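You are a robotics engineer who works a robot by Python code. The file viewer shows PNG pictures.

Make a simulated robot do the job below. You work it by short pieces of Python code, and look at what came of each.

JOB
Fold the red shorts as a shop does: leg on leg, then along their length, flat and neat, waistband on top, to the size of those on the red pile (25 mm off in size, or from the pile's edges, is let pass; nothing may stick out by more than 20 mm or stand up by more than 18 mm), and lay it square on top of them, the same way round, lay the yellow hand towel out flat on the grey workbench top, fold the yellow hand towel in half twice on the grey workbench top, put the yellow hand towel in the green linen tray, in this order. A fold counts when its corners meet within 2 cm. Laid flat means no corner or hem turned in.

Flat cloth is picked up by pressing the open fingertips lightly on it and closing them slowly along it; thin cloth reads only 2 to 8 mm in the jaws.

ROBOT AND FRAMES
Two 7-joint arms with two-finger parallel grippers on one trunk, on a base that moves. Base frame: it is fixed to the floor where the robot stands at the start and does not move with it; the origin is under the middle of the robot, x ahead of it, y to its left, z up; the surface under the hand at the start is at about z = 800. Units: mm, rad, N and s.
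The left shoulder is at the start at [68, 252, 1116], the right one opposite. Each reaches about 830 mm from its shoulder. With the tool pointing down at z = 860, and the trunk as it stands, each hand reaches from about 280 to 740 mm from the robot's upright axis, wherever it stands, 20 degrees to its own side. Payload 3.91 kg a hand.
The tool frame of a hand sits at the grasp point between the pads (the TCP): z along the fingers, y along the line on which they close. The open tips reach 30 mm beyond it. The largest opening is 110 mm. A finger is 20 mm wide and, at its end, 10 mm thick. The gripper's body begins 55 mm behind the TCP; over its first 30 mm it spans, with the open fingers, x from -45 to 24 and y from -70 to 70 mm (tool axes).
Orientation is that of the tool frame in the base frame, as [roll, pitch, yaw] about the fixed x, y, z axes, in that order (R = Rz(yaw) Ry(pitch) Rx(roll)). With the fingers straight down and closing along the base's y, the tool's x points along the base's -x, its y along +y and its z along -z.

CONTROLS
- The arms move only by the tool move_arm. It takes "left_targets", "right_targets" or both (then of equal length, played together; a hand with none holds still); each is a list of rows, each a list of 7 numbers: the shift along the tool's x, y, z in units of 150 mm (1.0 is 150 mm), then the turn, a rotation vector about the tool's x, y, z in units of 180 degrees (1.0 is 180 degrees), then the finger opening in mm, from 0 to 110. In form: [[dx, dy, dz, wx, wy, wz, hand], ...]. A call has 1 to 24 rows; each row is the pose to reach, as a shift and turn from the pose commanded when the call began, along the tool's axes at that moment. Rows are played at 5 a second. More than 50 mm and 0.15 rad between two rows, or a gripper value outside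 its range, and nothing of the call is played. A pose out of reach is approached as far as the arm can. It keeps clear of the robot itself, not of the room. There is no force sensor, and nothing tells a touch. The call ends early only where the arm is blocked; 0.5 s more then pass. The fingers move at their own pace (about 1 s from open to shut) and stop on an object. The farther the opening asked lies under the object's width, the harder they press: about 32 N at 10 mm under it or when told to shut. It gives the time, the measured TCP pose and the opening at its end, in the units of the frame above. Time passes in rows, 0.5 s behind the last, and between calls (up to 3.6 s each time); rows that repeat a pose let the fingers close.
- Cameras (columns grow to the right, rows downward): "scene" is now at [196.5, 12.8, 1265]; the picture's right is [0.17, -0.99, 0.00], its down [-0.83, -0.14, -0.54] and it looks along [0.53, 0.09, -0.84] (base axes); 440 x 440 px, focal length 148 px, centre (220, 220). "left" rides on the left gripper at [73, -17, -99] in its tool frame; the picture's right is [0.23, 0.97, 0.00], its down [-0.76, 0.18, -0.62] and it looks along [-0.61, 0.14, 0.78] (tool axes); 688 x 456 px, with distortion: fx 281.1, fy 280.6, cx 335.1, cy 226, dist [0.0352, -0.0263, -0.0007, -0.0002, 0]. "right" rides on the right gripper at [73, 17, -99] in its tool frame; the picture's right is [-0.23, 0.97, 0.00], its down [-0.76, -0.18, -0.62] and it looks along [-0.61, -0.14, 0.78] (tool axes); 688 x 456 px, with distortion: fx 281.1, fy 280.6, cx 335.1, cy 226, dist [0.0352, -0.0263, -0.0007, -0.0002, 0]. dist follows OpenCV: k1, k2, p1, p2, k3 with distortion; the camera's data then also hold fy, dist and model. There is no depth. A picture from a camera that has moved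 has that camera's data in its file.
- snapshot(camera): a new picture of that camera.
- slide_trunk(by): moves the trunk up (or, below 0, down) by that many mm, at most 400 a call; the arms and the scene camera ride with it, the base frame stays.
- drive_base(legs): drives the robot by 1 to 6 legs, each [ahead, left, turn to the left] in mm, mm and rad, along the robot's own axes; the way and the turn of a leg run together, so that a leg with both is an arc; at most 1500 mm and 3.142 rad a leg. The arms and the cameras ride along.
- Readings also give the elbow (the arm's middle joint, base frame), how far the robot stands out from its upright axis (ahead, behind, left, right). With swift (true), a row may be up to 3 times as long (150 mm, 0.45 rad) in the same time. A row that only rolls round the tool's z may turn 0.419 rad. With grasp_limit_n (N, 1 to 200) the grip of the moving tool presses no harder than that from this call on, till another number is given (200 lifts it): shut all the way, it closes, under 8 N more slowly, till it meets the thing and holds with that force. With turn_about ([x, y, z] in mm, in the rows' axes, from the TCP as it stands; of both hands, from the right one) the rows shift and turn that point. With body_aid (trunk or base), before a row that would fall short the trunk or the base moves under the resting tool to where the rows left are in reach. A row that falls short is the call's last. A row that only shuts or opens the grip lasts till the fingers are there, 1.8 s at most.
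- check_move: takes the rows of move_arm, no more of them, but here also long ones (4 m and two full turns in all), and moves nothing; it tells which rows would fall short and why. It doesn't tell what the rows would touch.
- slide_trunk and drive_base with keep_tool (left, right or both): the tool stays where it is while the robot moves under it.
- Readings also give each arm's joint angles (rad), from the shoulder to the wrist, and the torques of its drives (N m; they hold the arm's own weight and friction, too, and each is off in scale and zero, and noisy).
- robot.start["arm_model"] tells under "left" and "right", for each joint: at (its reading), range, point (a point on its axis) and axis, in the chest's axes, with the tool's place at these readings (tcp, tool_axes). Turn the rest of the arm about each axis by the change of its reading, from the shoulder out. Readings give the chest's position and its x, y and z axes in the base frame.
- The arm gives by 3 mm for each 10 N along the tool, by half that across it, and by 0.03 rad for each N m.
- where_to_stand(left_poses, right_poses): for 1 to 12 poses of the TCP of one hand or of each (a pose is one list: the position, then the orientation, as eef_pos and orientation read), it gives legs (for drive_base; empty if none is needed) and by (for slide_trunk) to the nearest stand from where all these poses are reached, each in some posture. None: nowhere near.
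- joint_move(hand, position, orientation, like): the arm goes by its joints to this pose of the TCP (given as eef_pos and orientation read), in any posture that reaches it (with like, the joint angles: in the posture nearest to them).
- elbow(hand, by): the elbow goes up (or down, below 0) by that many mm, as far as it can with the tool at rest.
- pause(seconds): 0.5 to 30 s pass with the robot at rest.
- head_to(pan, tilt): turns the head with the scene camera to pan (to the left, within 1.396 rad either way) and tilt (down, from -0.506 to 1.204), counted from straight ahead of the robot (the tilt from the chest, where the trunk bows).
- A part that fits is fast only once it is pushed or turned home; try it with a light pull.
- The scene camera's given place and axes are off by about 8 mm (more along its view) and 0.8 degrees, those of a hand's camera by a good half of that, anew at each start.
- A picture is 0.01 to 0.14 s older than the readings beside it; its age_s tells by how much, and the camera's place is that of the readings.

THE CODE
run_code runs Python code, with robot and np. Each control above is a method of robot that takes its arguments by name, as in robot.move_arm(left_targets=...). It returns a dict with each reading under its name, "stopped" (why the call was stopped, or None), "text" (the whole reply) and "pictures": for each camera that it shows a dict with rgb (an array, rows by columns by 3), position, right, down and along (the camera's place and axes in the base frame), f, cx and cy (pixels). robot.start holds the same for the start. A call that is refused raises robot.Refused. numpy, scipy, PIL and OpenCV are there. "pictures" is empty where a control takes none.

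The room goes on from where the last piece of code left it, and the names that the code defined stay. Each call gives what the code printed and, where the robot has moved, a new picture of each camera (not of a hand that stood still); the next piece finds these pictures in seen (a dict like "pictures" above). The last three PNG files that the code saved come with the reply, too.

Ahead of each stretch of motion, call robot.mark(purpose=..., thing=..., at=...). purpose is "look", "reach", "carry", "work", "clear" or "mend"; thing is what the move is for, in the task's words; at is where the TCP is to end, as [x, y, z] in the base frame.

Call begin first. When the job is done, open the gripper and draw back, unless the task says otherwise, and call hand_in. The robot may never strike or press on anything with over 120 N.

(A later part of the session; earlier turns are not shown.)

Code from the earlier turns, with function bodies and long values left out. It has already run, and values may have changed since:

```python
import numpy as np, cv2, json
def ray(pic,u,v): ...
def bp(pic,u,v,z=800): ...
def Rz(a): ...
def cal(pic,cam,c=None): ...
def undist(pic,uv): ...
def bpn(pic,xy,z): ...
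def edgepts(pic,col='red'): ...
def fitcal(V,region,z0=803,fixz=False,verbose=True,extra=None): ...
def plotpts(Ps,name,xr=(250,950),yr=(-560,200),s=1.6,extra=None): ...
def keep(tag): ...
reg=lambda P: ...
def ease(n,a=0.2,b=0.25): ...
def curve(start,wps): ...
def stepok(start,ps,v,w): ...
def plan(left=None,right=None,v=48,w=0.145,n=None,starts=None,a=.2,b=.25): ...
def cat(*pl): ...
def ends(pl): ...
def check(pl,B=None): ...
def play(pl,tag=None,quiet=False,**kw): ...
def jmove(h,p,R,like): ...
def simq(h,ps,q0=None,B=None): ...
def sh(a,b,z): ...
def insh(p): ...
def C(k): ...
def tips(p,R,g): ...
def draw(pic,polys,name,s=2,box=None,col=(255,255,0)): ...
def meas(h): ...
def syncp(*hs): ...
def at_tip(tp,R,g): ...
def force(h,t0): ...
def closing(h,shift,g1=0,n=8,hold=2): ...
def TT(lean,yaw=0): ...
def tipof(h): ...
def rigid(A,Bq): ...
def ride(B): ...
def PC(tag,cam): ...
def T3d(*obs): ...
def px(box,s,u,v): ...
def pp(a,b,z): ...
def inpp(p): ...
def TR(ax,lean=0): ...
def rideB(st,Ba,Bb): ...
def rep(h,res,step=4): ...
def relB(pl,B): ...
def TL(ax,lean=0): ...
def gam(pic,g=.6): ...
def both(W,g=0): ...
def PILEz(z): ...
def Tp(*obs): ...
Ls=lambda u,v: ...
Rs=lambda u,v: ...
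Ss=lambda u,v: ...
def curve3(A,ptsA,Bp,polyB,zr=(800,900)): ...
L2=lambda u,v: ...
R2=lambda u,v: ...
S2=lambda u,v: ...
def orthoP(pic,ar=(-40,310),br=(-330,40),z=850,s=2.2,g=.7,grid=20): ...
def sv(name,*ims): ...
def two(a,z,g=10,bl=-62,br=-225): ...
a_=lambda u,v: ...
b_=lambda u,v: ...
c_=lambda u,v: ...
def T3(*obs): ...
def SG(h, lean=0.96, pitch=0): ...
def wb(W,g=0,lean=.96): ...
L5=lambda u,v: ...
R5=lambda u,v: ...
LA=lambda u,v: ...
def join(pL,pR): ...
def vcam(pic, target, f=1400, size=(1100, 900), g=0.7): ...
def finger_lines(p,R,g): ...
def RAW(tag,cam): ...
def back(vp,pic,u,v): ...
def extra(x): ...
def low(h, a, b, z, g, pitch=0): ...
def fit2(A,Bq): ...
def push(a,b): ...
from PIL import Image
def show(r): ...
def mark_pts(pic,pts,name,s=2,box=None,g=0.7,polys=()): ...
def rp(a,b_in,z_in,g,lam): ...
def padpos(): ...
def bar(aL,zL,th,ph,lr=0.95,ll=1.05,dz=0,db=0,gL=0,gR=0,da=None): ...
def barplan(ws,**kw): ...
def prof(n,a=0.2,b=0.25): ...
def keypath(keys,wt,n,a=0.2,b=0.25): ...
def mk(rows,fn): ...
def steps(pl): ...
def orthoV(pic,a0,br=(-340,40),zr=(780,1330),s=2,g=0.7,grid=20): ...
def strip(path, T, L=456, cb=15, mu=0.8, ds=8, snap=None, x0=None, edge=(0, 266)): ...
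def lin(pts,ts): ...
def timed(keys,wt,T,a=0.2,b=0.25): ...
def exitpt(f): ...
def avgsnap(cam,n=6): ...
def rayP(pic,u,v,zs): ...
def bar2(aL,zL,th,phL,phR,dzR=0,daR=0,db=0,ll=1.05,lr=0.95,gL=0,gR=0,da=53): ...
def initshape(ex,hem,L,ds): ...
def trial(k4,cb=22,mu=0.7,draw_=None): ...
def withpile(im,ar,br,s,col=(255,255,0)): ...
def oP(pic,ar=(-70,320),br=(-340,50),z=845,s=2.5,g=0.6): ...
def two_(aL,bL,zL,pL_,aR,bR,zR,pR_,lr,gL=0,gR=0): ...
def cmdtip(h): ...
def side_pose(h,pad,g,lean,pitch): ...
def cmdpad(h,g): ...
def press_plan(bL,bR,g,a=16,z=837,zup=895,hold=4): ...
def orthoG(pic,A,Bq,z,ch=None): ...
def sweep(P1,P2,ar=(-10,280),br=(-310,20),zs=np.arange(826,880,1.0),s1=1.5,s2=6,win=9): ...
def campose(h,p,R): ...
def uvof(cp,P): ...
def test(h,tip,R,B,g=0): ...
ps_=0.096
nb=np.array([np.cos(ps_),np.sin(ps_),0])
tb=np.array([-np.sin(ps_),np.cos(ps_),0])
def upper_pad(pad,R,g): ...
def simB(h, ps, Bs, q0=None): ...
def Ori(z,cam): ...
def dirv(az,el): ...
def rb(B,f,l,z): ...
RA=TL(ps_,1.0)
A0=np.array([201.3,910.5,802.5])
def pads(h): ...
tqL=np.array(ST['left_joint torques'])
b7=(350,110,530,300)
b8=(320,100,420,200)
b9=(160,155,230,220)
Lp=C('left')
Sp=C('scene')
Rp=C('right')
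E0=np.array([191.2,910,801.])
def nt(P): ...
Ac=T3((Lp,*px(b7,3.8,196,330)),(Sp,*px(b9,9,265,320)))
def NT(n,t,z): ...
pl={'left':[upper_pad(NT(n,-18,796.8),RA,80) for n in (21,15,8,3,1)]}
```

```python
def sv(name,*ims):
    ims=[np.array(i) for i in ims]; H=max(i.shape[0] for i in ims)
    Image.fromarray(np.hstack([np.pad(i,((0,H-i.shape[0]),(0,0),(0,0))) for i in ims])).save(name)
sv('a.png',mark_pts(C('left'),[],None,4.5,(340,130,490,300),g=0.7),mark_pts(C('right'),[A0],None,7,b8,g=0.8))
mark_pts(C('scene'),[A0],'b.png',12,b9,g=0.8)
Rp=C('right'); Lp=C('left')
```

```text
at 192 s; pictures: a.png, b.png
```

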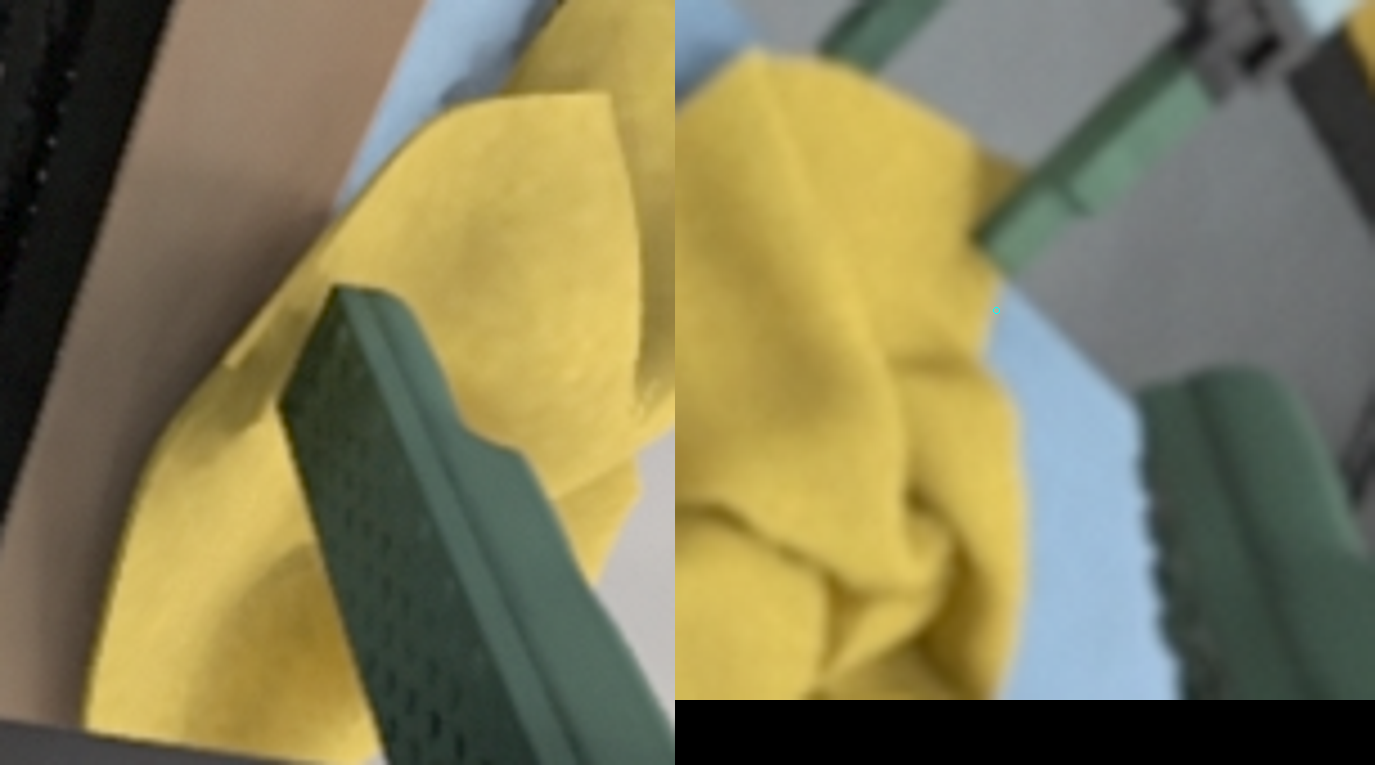

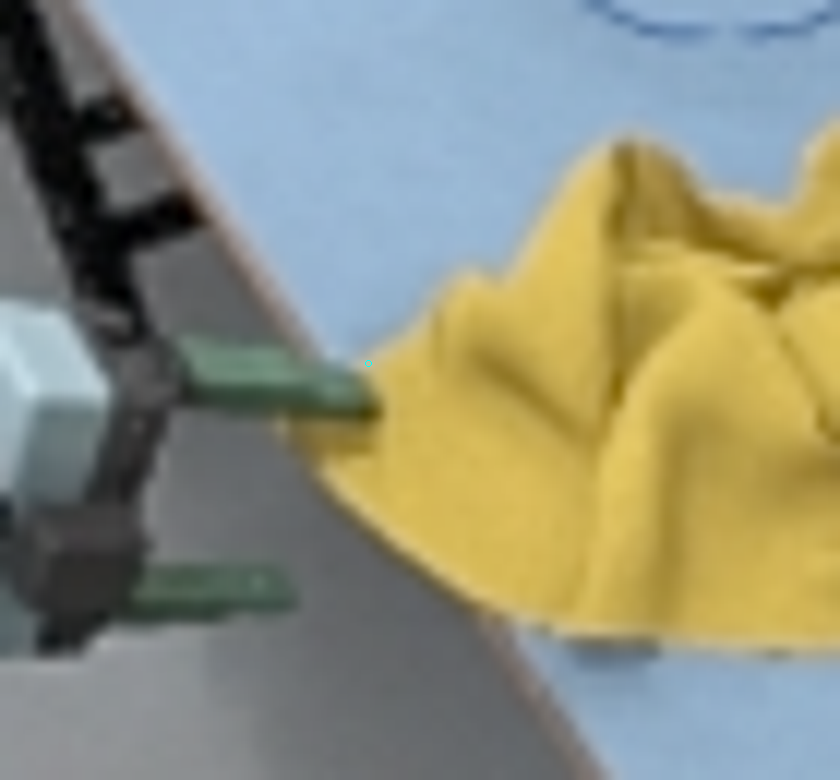

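```python
rows=[]
for g,z,n in ((70,797.5,1),(57,798,1),(44,798,1),(32,798,0.5),(21,798.5,0),(12,799,-0.5),(5,800,-1),(0,801,-1.5),(0,802,-2)):
    p,R,_=upper_pad(NT(n,-18,z),RA,max(g,1.5)); rows.append((p,R,g))
robot.mark(purpose='reach',thing='yellow hand towel',at=[float(x) for x in rows[-1][0]])
r=play({'left':rows}); print(nt(pads('left')[0]),nt(pads('left')[1]))
```

```text
t 193.9 stopped None
left pos [166.8 888.4 817.9] err [ 1.4 -1.   0.3] gap 0.0 q [1.37, 0.97, -1.21, 1.65, 1.62, -0.42, -2.09]
right pos [ 406.   524.1 1056.8] err [ 0.  -0.1  0. ] gap 61.9 q [1.55, 1.06, -0.76, 2.1, 1.99, -1.21, 0.91]
[ -1.1 -19.1 801.7] [ -1.1 -19.1 801.7]
at 194 s; pictures: scene, left
```

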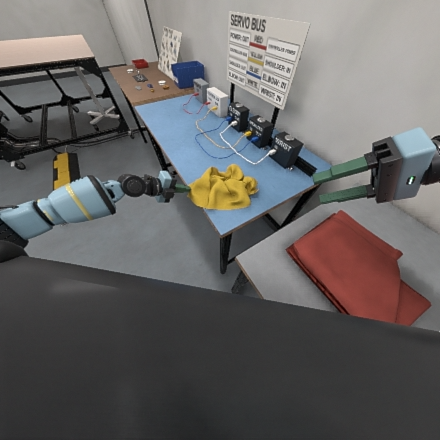

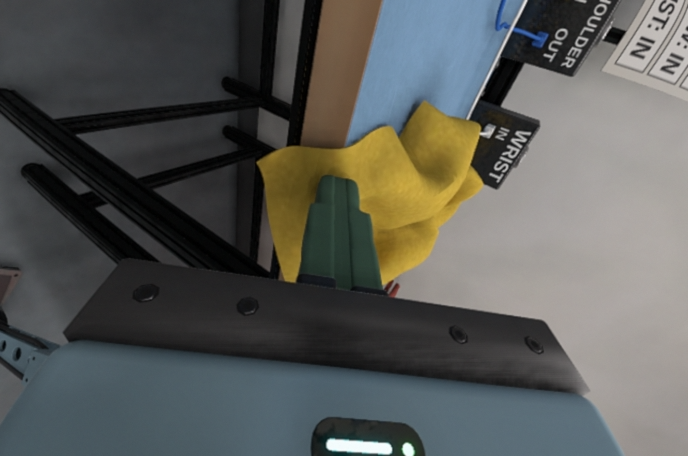

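```python
for c in ('left','right','scene'): seen[c]=avgsnap(c,4)
keep('tow6')
Rp=C('right'); Lp=C('left'); Sp=C('scene')
bA=(240,80,500,300); bB=(310,90,410,200); bC=(160,155,240,225)
mark_pts(Lp,[NT(0,t,801) for t in (20,0,-20,-40,-60)]+[NT(0,t,776) for t in (20,0,-20,-40,-60)],'a.png',4.5,bA,g=0.7)
mark_pts(Rp,[NT(0,t,801) for t in (20,0,-20,-40,-60)],'b.png',9,bB,g=0.8)
mark_pts(Sp,[NT(0,t,801) for t in (20,0,-20,-40,-60)],'c.png',13,bC,g=0.8)
print(nt(Lp['position']),nt(Rp['position']),nt(Sp['position']))
```

```text
[-122.1   60.1  858. ] [ 175.  -507.4 1128.4] [-126.  -469.9 1265.4]
at 194 s; pictures: a.png, b.png, c.png
```

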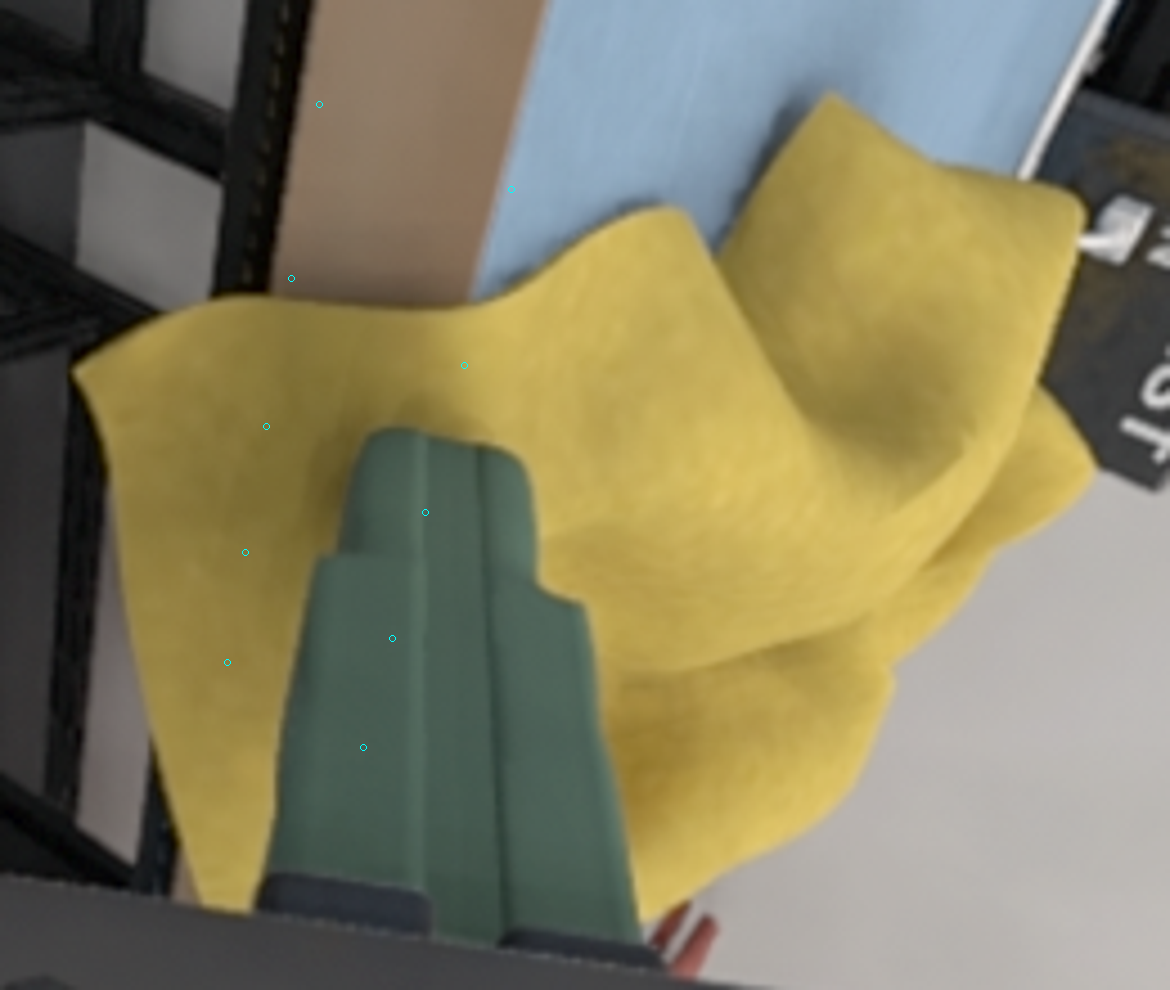

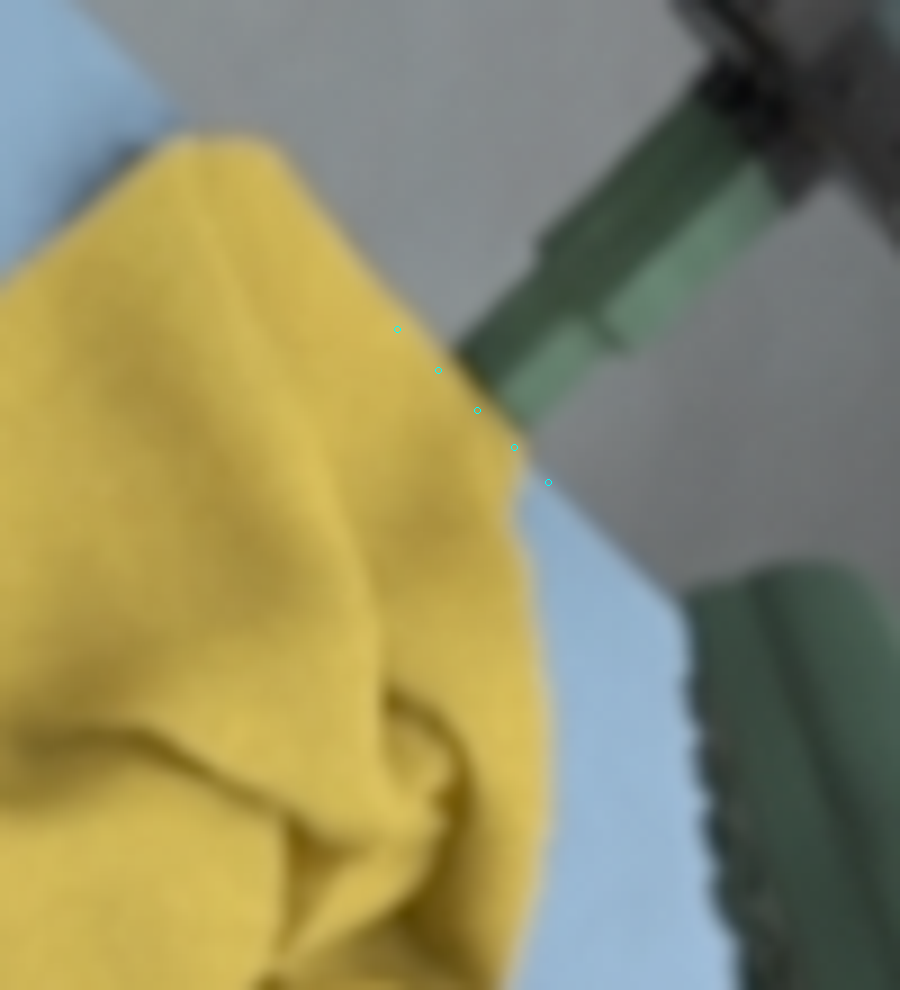

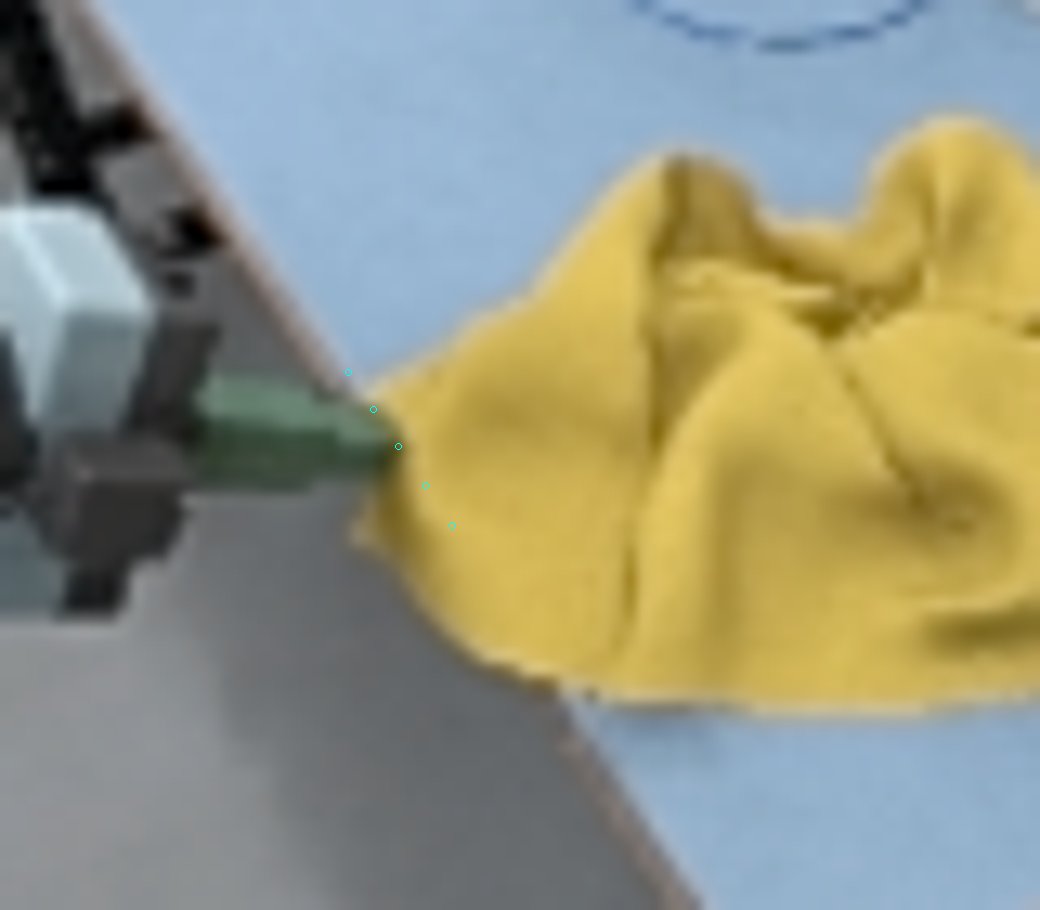

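```python
Ac=T3((Lp,*px(bA,4.5,74,372)),(Sp,*px(bC,13,350,540))); print(nt(Ac))
def onplane_n(pic,u,v,n):
    o=np.array(pic['position']); d=np.ravel(ray(pic,u,v))[-3:]; s=(n-(o-E0)@nb)/(d@nb); return o+s*d
for n in (-5,-12,-20): print(n,[nt(onplane_n(Lp,*px(bA,4.5,u,v),n)) for u,v in ((74,372),(110,470),(135,680),(200,905),(230,297),(470,305))])
print('slab bottom',nt(onplane_n(Lp,*px(bA,4.5,290,150),0)),'beam bottom',[nt(onplane_n(Lp,*px(bA,4.5,228,150),n)) for n in (20,30,40)])
P3=PC('tow3','left'); print('beam bottom',[nt(onplane_n(P3,318,100,n)) for n in (20,30,40)])
```

```text
[170.7 895.2 762.3] [[-1.8, 0.6], [0.1, -0.2]]
[-21.8 -12.7 762.3]
-5 [array([ -5. , -23.9, 747.6]), array([ -5. , -35.5, 755.1]), array([ -5. , -68.6, 763.4]), array([  -5., -106.,  782.]), array([ -5. ,  -3.2, 771.3]), array([ -5. ,   8.9, 802.1])]
-12 [array([-12. , -18.9, 754.2]), array([-12. , -29.7, 761.3]), array([-12. , -60.9, 769.1]), array([-12. , -96.1, 786.5]), array([-12. ,   0.6, 776.5]), array([-12. ,  12. , 805.5])]
-20 [array([-20. , -13.2, 761.7]), array([-20. , -23.2, 768.3]), array([-20. , -52.1, 775.5]), array([-20. , -84.7, 791.7]), array([-20. ,   4.9, 782.4]), array([-20. ,  15.5, 809.3])]
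slab bottom [ -0.   14.1 773.1] beam bottom [array([ 20. ,   3. , 749.2]), array([ 30. ,  -1.1, 741.5]), array([ 40. ,  -5.1, 733.9])]
beam bottom [array([ 20. ,  23.3, 751.9]), array([ 30. ,  20.3, 745.5]), array([ 40. ,  17.2, 739.1])]
at 194 s; pictures: none, as the robot has not moved
```

```python
syncp()
def lower_pad(pad,R,g):
    y=R[:,1]*np.sign(R[2,1]); return (np.array(pad,float)+g/2*y-30*R[:,2],R,g)
RB=TL(ps_,1.35)
pl=plan(left=[lower_pad(NT(-40,-21,798),TL(ps_,1.1),25),lower_pad(NT(-58,-23,765),TL(ps_,1.25),62),lower_pad(NT(-42,-24,742),RB,82),lower_pad(NT(-3,-24,742),RB,86)],v=18)
steps(pl); check(pl); res=simq('left',pl['left']); rep('left',res)
for p,R,g in pl['left']:
    t=p+30*R[:,2]; y=R[:,1]*np.sign(R[2,1]); print(nt(t-g/2*y)[[0,2]],nt(t+g/2*y)[[0,2]],end='; ')
```

```text
left rows 10 max step 17.9 mm 0.058 rad
rows 10 | every row is in reach
left maxerr 0.0 minmargin [1.63 1.11 1.38 0.81 0.64 1.47 0.02] maxstep 0.2 end [ 0.85  0.71 -0.56  1.49  2.05 -0.51 -2.93]
[-10.7 802.1] [ -8.1 806.3]; [-30.5 800.6] [-22.5 815.2]; [-44.3 795.2] [-31.1 822.8]; [-53.4 782.7] [-36.3 824.4]; [-57.9 767.6] [-38.6 823.7]; [-53.1 752.4] [-33.8 821.3]; [-40.8 741.9] [-22.8 822.1]; [-24.7 741.3] [ -6.2 823.3]; [ -9.7 741.6] [  9. 825.]; [ -3. 742.] [ 15.8 825.9];
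at 194 s; pictures: scene
```

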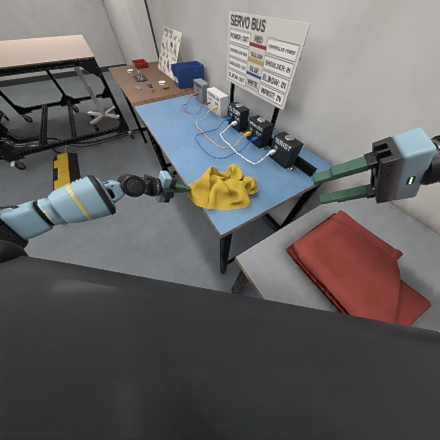

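```python
RB=TL(ps_,1.2)
pl=plan(left=[lower_pad(NT(-40,-21,798),TL(ps_,1.06),25),lower_pad(NT(-60,-23,765),TL(ps_,1.15),62),lower_pad(NT(-44,-24,742),RB,86),lower_pad(NT(-3,-24,742),RB,94)],v=18)
steps(pl); rep('left',simq('left',pl['left']))
robot.mark(purpose='mend',thing='yellow hand towel',at=[float(x) for x in pl['left'][-1][0]])
r=play(pl); print(nt(pads('left')[0]),nt(pads('left')[1]))
```

```text
left rows 10 max step 17.5 mm 0.048 rad
left maxerr 0.0 minmargin [1.62 1.27 1.37 0.8  0.79 1.59 0.27] maxstep 0.18 end [ 1.11  0.86 -0.96  1.55  1.99 -0.35 -2.63]
t 197.0 stopped None
left pos [180.1 884.2 798.3] err [ 0.5 -0.6  1.6] gap 94.1 q [1.13, 0.87, -0.99, 1.55, 1.98, -0.33, -2.62]
right pos [ 406.   524.2 1056.8] err [0.  0.1 0. ] gap 61.9 q [1.55, 1.06, -0.76, 2.1, 1.99, -1.21, 0.91]
[ 31.5 -24.5 831.2] [ -2.7 -24.4 743.6]
at 197 s; pictures: scene, left
```

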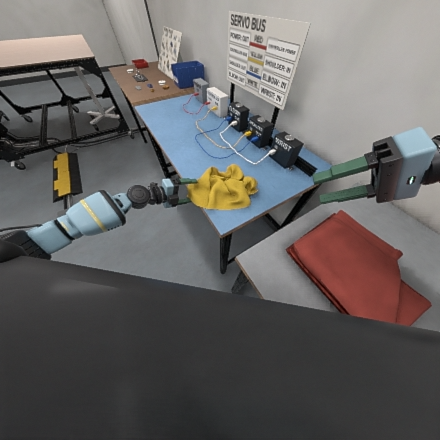

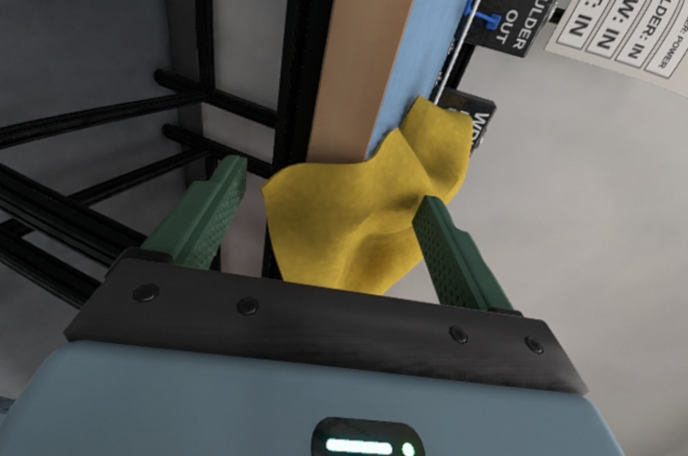

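```python
for c in ('left','scene'): seen[c]=avgsnap(c,4)
keep('tow7'); Lq=C('left'); Sq=C('scene')
bA2=(190,120,400,300)
lo=pads('left')[1]; zf=meas('left')[1][:,2]
mark_pts(Lq,[Ac]+[lo-d*zf+s*tb for d in (0,20,40) for s in (-10,10)],'a.png',5.5,bA2,g=0.7)
mark_pts(Sq,[Ac],'b.png',13,bC,g=0.8)
```

```text
at 197 s; pictures: a.png, b.png
```

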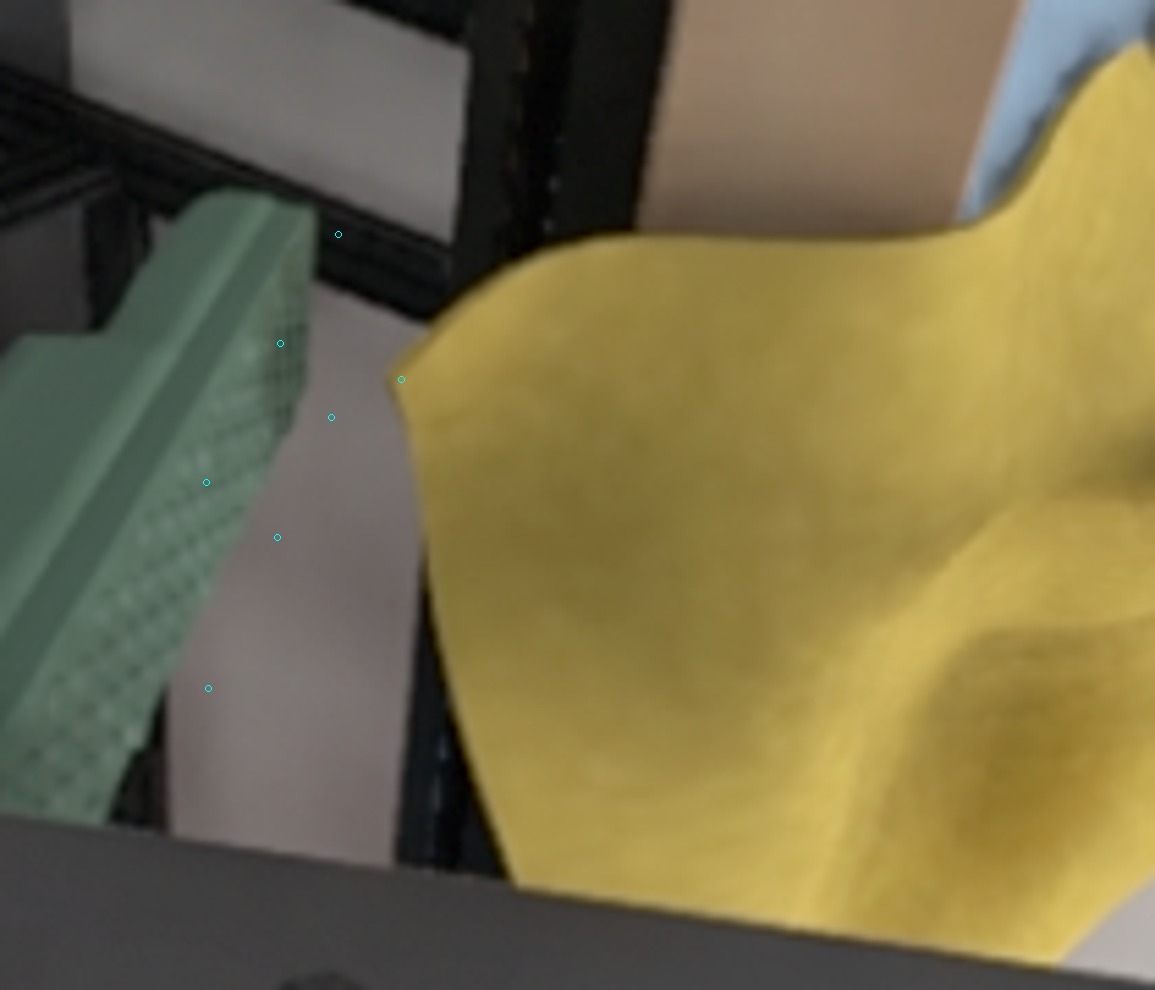

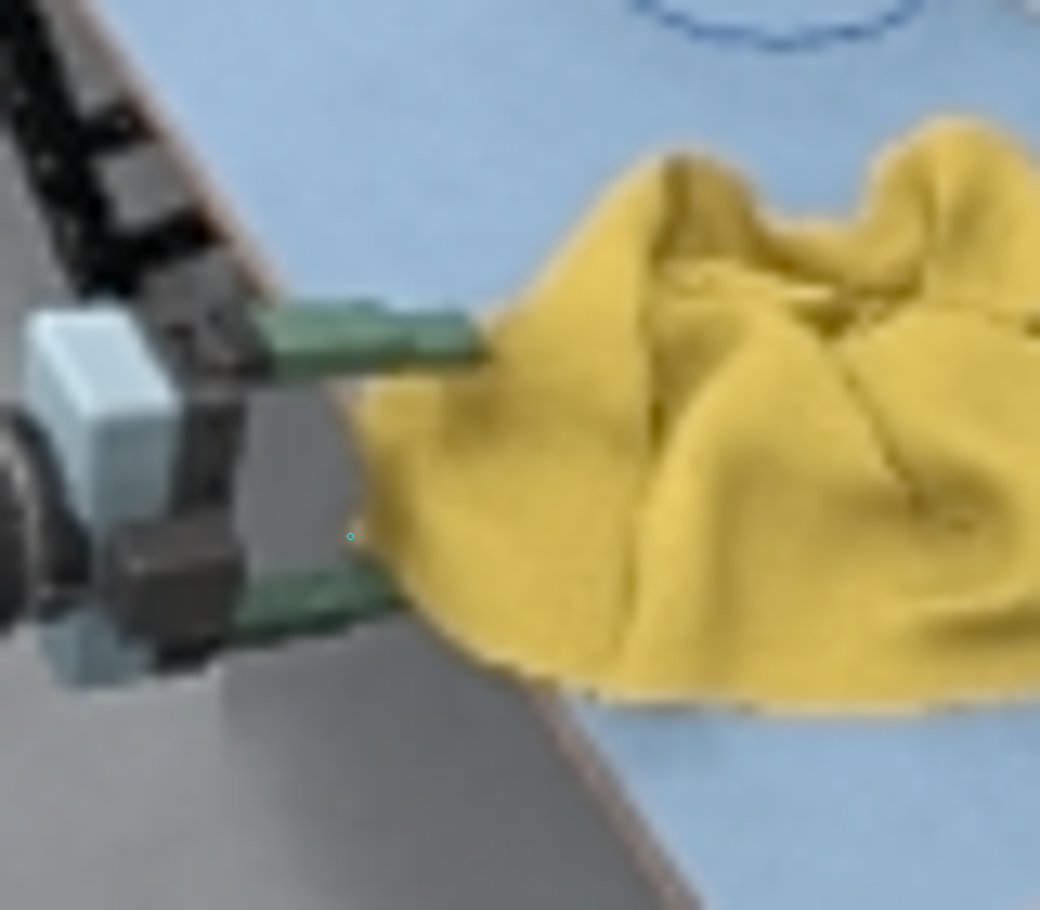

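```python
rows=[lower_pad(NT(n,t,z),RB,g) for n,t,z,g in ((3,-22,745,94),(4,-21,752,88),(-2,-21,759,80),(-10,-21,767,68),(-17,-21,779,54),(-20,-21,789,42),(-21,-21,793,36))]
robot.mark(purpose='mend',thing='yellow hand towel',at=[float(x) for x in rows[-1][0]])
r=play({'left':rows}); print(nt(pads('left')[0]),nt(pads('left')[1]))
```

```text
t 198.6 stopped None
left pos [149.3 884.3 821. ] err [-1.7 -0.7  0.4] gap 35.9 q [1.12, 0.99, -0.98, 1.66, 2.01, -0.32, -2.59]
right pos [ 406.   524.1 1056.8] err [0. 0. 0.] gap 61.9 q [1.55, 1.06, -0.76, 2.1, 1.99, -1.21, 0.91]
[ -9.7 -21.4 826.8] [-22.8 -21.3 793.4]
at 199 s; pictures: scene, left
```

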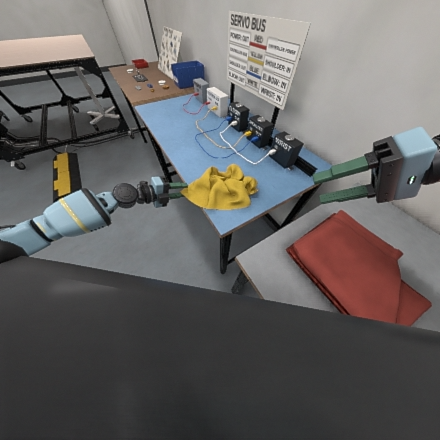

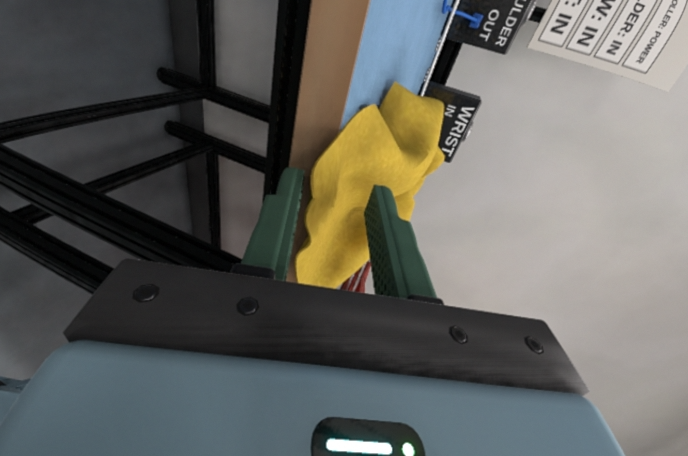

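```python
for c in ('left','scene','right'): seen[c]=avgsnap(c,4)
keep('tow8'); Lq=C('left'); Sq=C('scene')
sv('a.png',mark_pts(Lq,[],None,5.5,(250,120,400,300),g=0.7),mark_pts(C('right'),[],None,6,bB,g=0.8))
mark_pts(Sq,[],'b.png',13,bC,g=0.8)
```

```text
at 199 s; pictures: a.png, b.png
```

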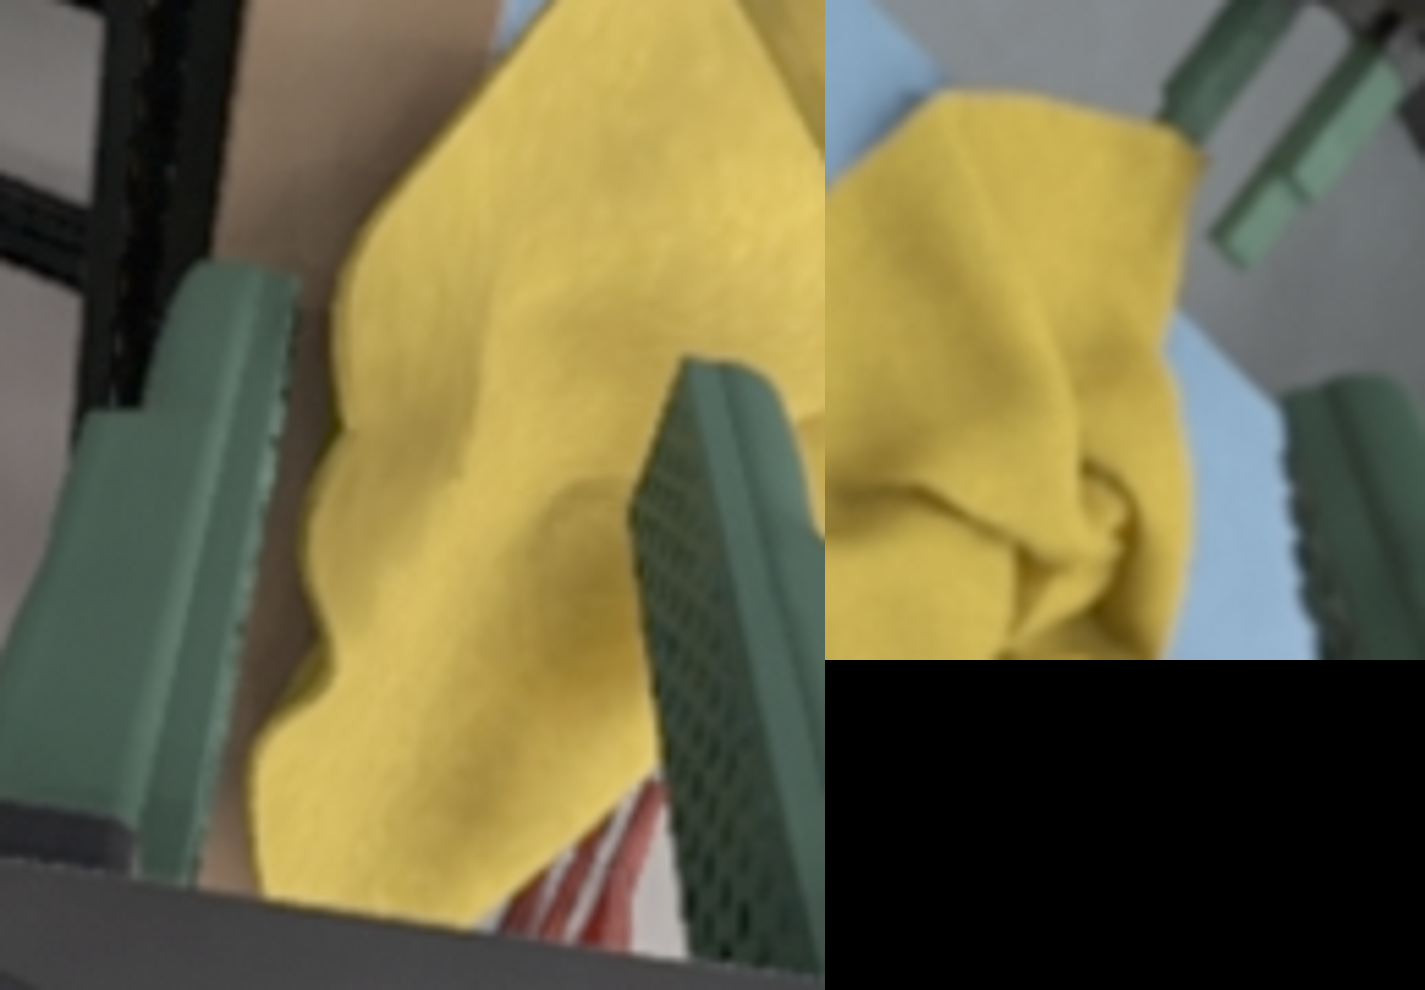

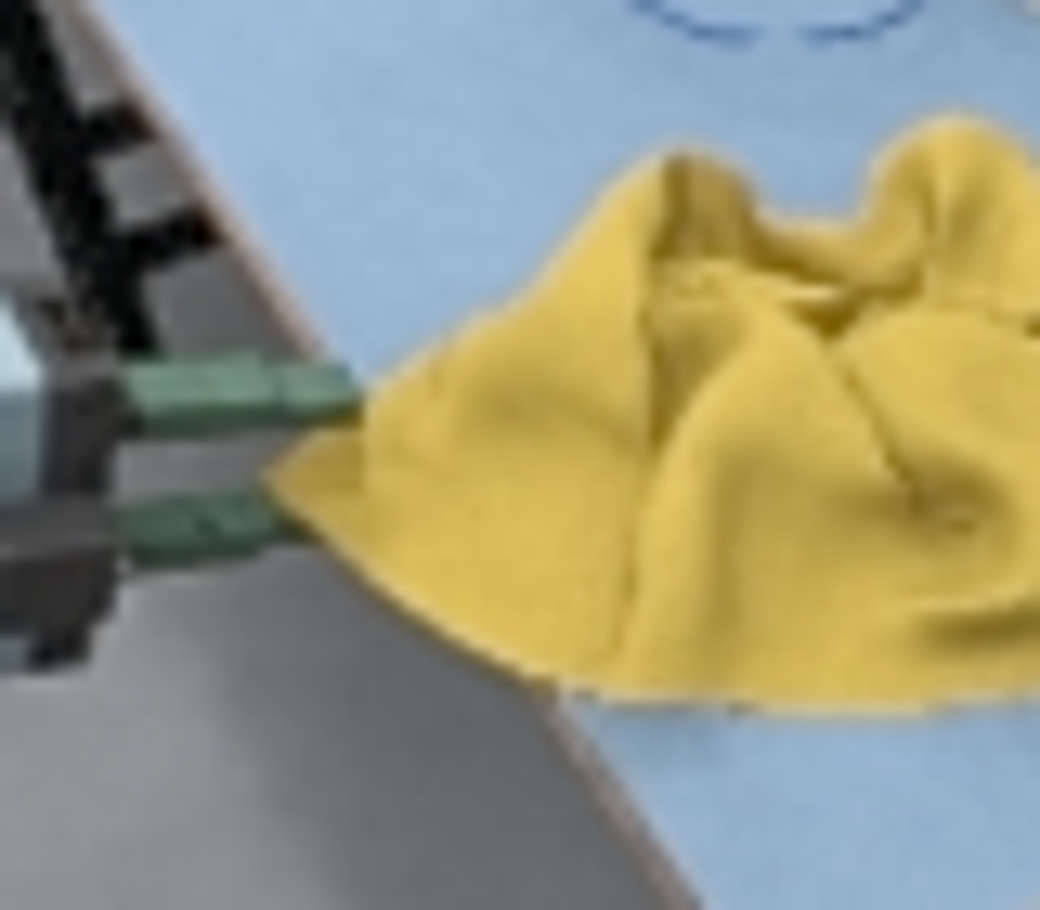

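```python
rows=[]
for g,n in ((28,-18),(18,-16),(9,-15),(0,-15),(0,-15)):
    p,R,_=lower_pad(NT(n,-20,794),RB,max(g,2)); rows.append((p,R,g))
robot.mark(purpose='reach',thing='yellow hand towel',at=[float(x) for x in rows[-1][0]])
r=play({'left':rows})
```

```text
t 199.9 stopped None
left pos [149.4 885.3 808.3] err [-1.3 -0.7  2.5] gap 2.2 q [1.08, 0.96, -0.94, 1.62, 2.03, -0.34, -2.65]
right pos [ 406.   524.1 1056.8] err [0. 0. 0.] gap 61.9 q [1.55, 1.06, -0.76, 2.1, 1.99, -1.21, 0.91]
at 200 s; pictures: scene, left
```

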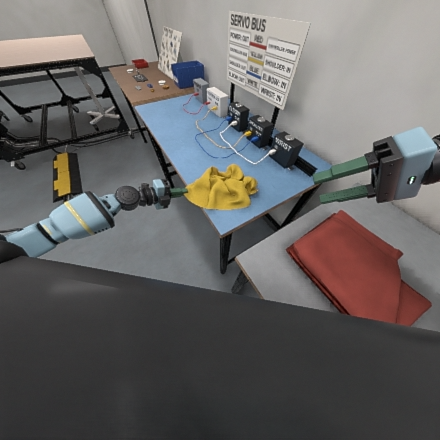

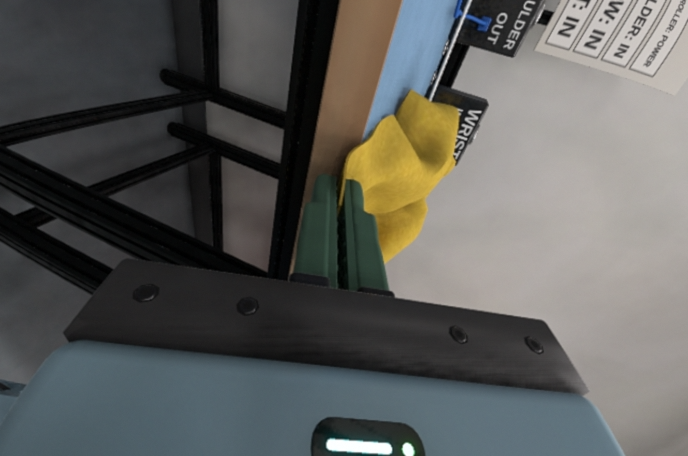

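```python
keep('tow9'); syncp()
def Rroll(R,a): return R@Rz(a)
for az,lean,roll,tip in ((0.1,0.9,0.0,(250,820,1450)),(0.1,1.0,0.6,(250,820,1480)),(0.1,1.0,-0.6,(250,820,1480)),(0.4,1.1,0.9,(240,830,1500)),(0.0,1.1,0.9,(240,800,1500))):
    Rh=Rroll(TL(az,lean),roll)
    p_=plan(left=[at_tip(NT(-5,-22,840),TL(ps_,1.1),0),at_tip([245,860,1050],TL(ps_,0.8),0),at_tip([260,835,1280],Rroll(TL((az+ps_)/2,0.8),roll*0.4),0),at_tip(tip,Rh,0)],v=42)
    print(az,lean,roll,np.round(Rh[:,0],2),len(p_['left']),end=' '); rep('left',simq('left',p_['left']))
```

```text
0.1 0.9 0.0 [-0.1  1.  -0. ] 20 left maxerr 0.0 minmargin [0.24 0.7  1.42 0.68 0.87 0.35 0.43] maxstep 0.27 end [ 2.73  0.3  -1.    0.72  1.71 -1.66 -1.72]
0.1 1.0 0.6 [0.22 0.85 0.48] 21 left maxerr 0.0 minmargin [0.21 0.69 1.42 0.64 0.87 0.41 0.42] maxstep 0.26 end [ 2.75  0.29 -0.96  0.67  1.69 -1.6  -2.34]
0.1 1.0 -0.6 [-0.39  0.79 -0.48] 21 left maxerr 0.0 minmargin [0.21 0.69 1.42 0.64 0.87 0.41 0.42] maxstep 0.26 end [ 2.76  0.29 -0.99  0.67  1.72 -1.59 -1.15]
0.4 1.1 0.9 [0.09 0.71 0.7 ] 22 left maxerr 0.0 minmargin [0.2  0.77 1.42 0.7  0.87 0.5  0.42] maxstep 0.26 end [ 2.76  0.37 -1.02  0.94  1.51 -1.49 -2.29]
0.0 1.1 0.9 [0.36 0.62 0.7 ] 22 left maxerr 0.0 minmargin [0.24 0.74 1.42 0.7  0.87 0.44 0.35] maxstep 0.26 end [ 2.73  0.34 -0.88  0.76  1.75 -1.56 -2.65]
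at 200 s; pictures: none, as the robot has not moved
```

```python
az,lean,roll,tip=0.3,1.0,0.7,(248,825,1480)
pl=plan(left=[at_tip(NT(-5,-22,840),TL(ps_,1.1),0),at_tip([245,860,1050],TL(ps_,0.8),0),at_tip([260,835,1280],Rroll(TL((az+ps_)/2,0.8),roll*0.4),0),at_tip(tip,Rroll(TL(az,lean),roll),0)],v=42,b=0.3)
steps(pl); check(pl)
robot.mark(purpose='carry',thing='yellow hand towel',at=[float(x) for x in pl['left'][-1][0]])
r=play(pl)
```

```text
left rows 22 max step 41.0 mm 0.086 rad
rows 22 | every row is in reach
t 204.8 stopped None
left pos [ 224.5  816.  1495.4] err [ 0.6 -1.5 -0.8] gap 2.2 q [2.78, 0.34, -1.07, 0.84, 1.63, -1.54, -2.21]
right pos [ 406.1  524.1 1056.8] err [0.1 0.  0. ] gap 61.9 q [1.55, 1.06, -0.76, 2.1, 1.99, -1.21, 0.91]
at 205 s; pictures: scene, left
```

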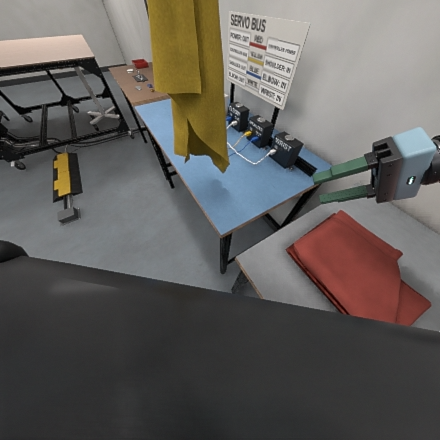

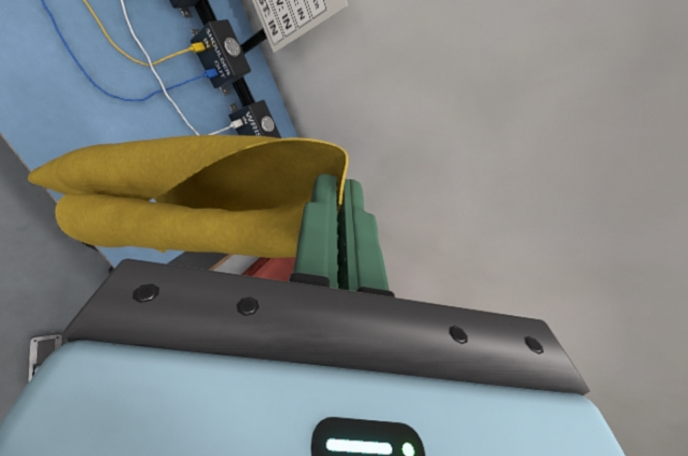

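```python
for c in ('left','scene','right'): seen[c]=avgsnap(c,6)
keep('hangT')
Sq=C('scene'); Rq=C('right'); Lq=C('left')
mark_pts(Sq,[],'a.png',6,(130,0,260,185),g=0.6)
mark_pts(Rq,[],'b.png',2,None,g=0.7)
mark_pts(Lq,[],'c.png',3.6,(10,110,380,280),g=0.6)
```

```text
at 211 s; pictures: a.png, b.png, c.png
```

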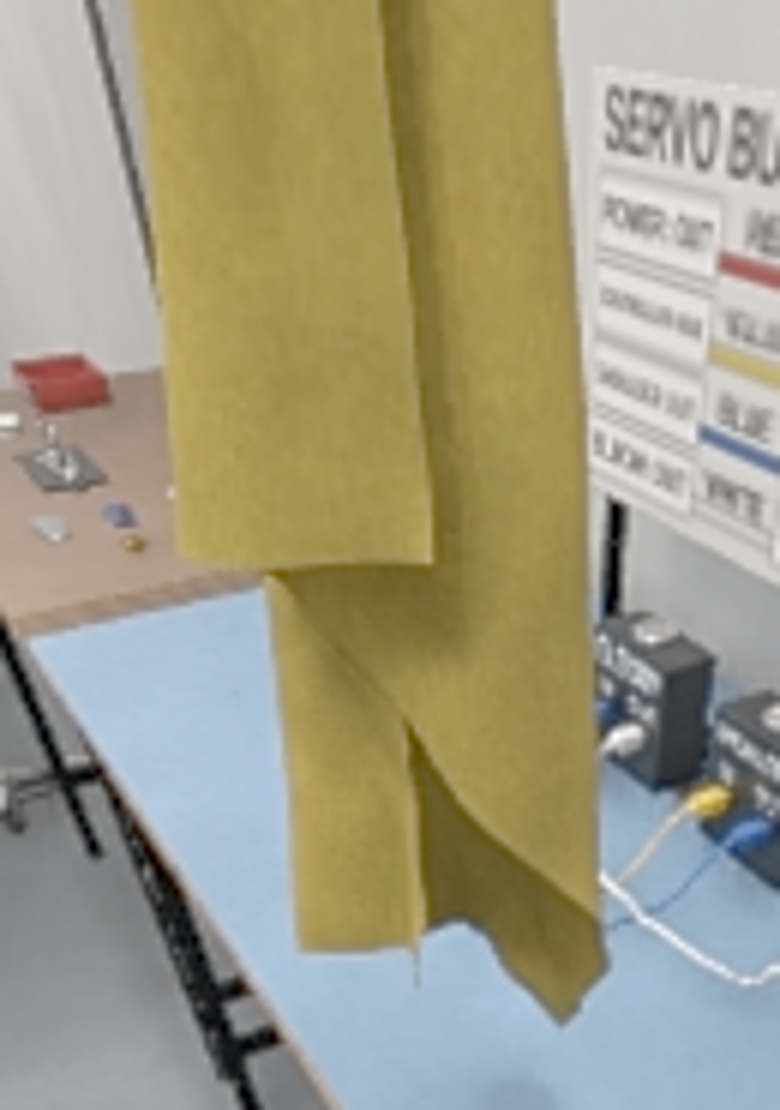

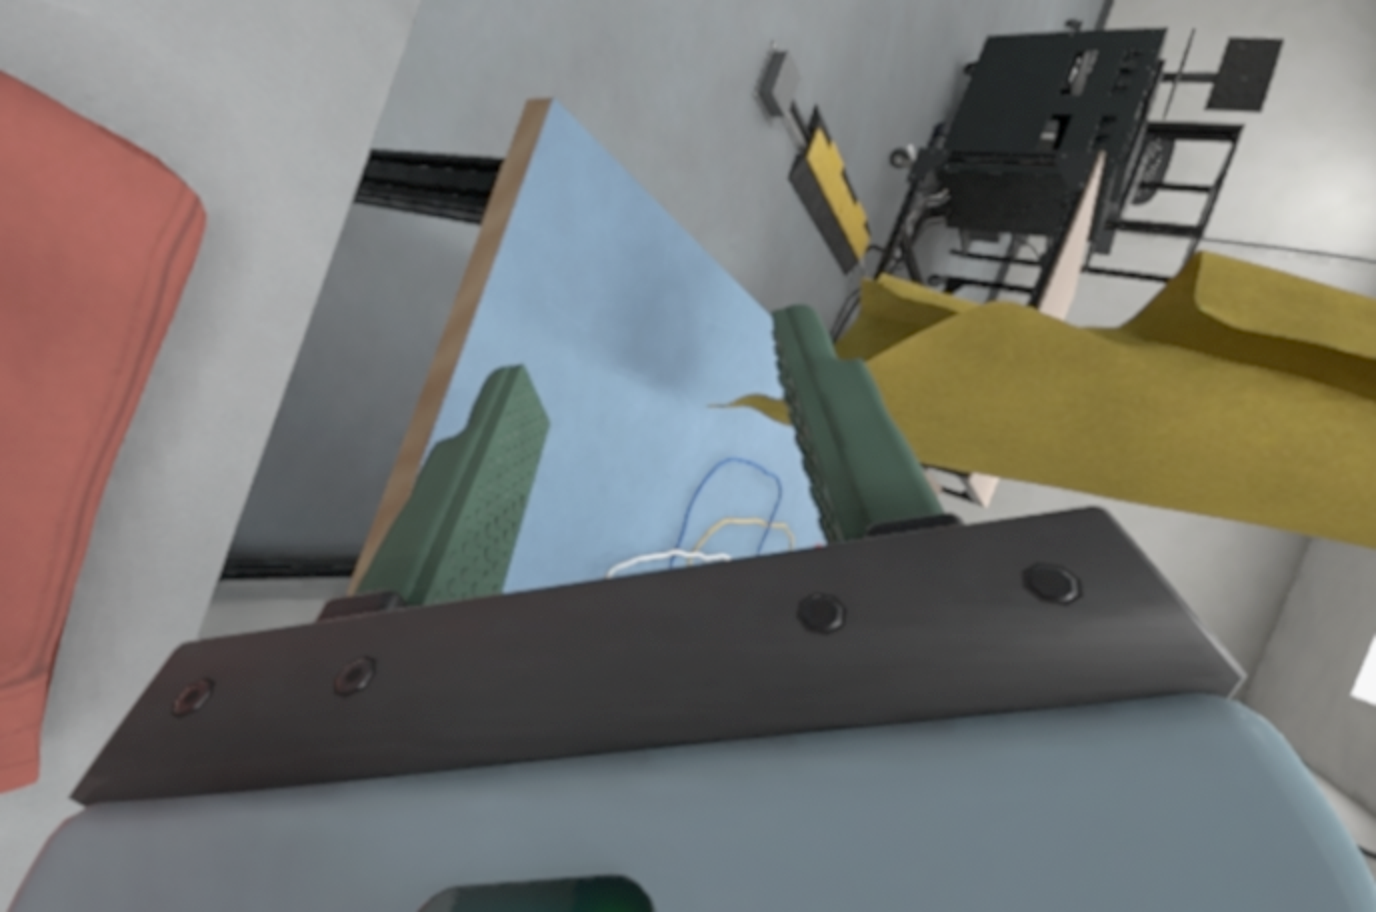

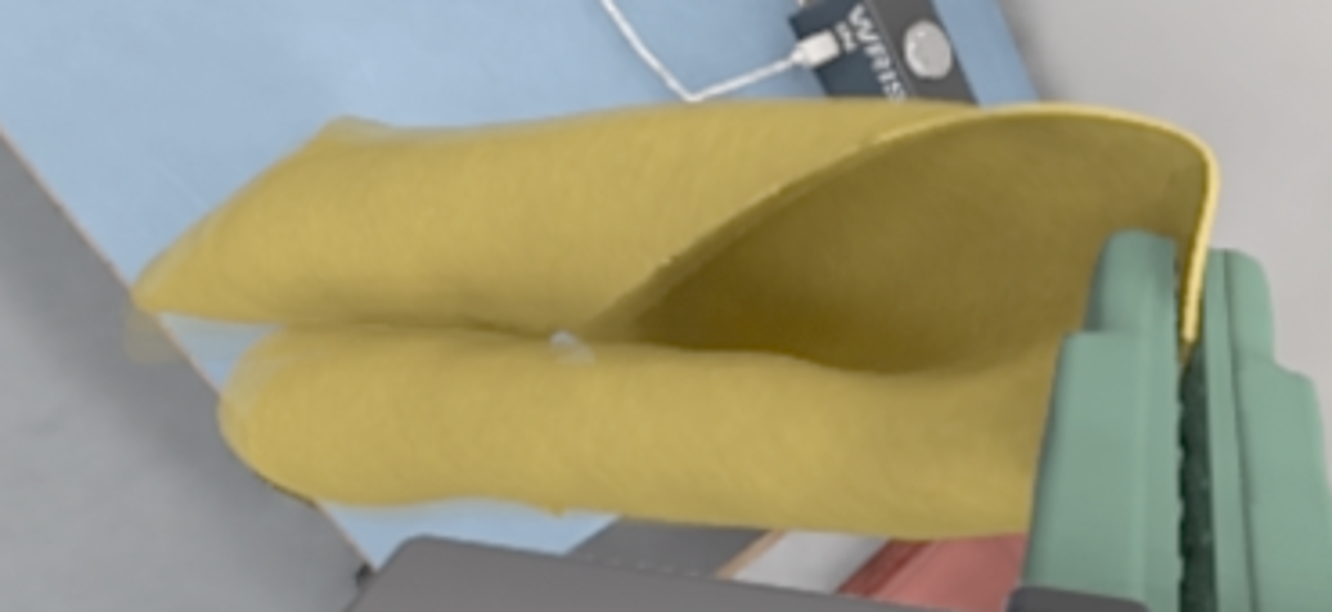

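```python
for c in ('left','scene','right'): seen[c]=avgsnap(c,8)
keep('hangT2')
Sq=C('scene'); Rq=C('right'); Lq=C('left')
bS=(130,0,260,185); bR=(340,110,688,280)
mark_pts(Sq,[],'a.png',6,bS,g=0.6)
mark_pts(Rq,[],'b.png',4,bR,g=0.55)
print(tipof('left'))
```

```text
[ 248.51  823.56 1479.07]
at 211 s; pictures: a.png, b.png
```

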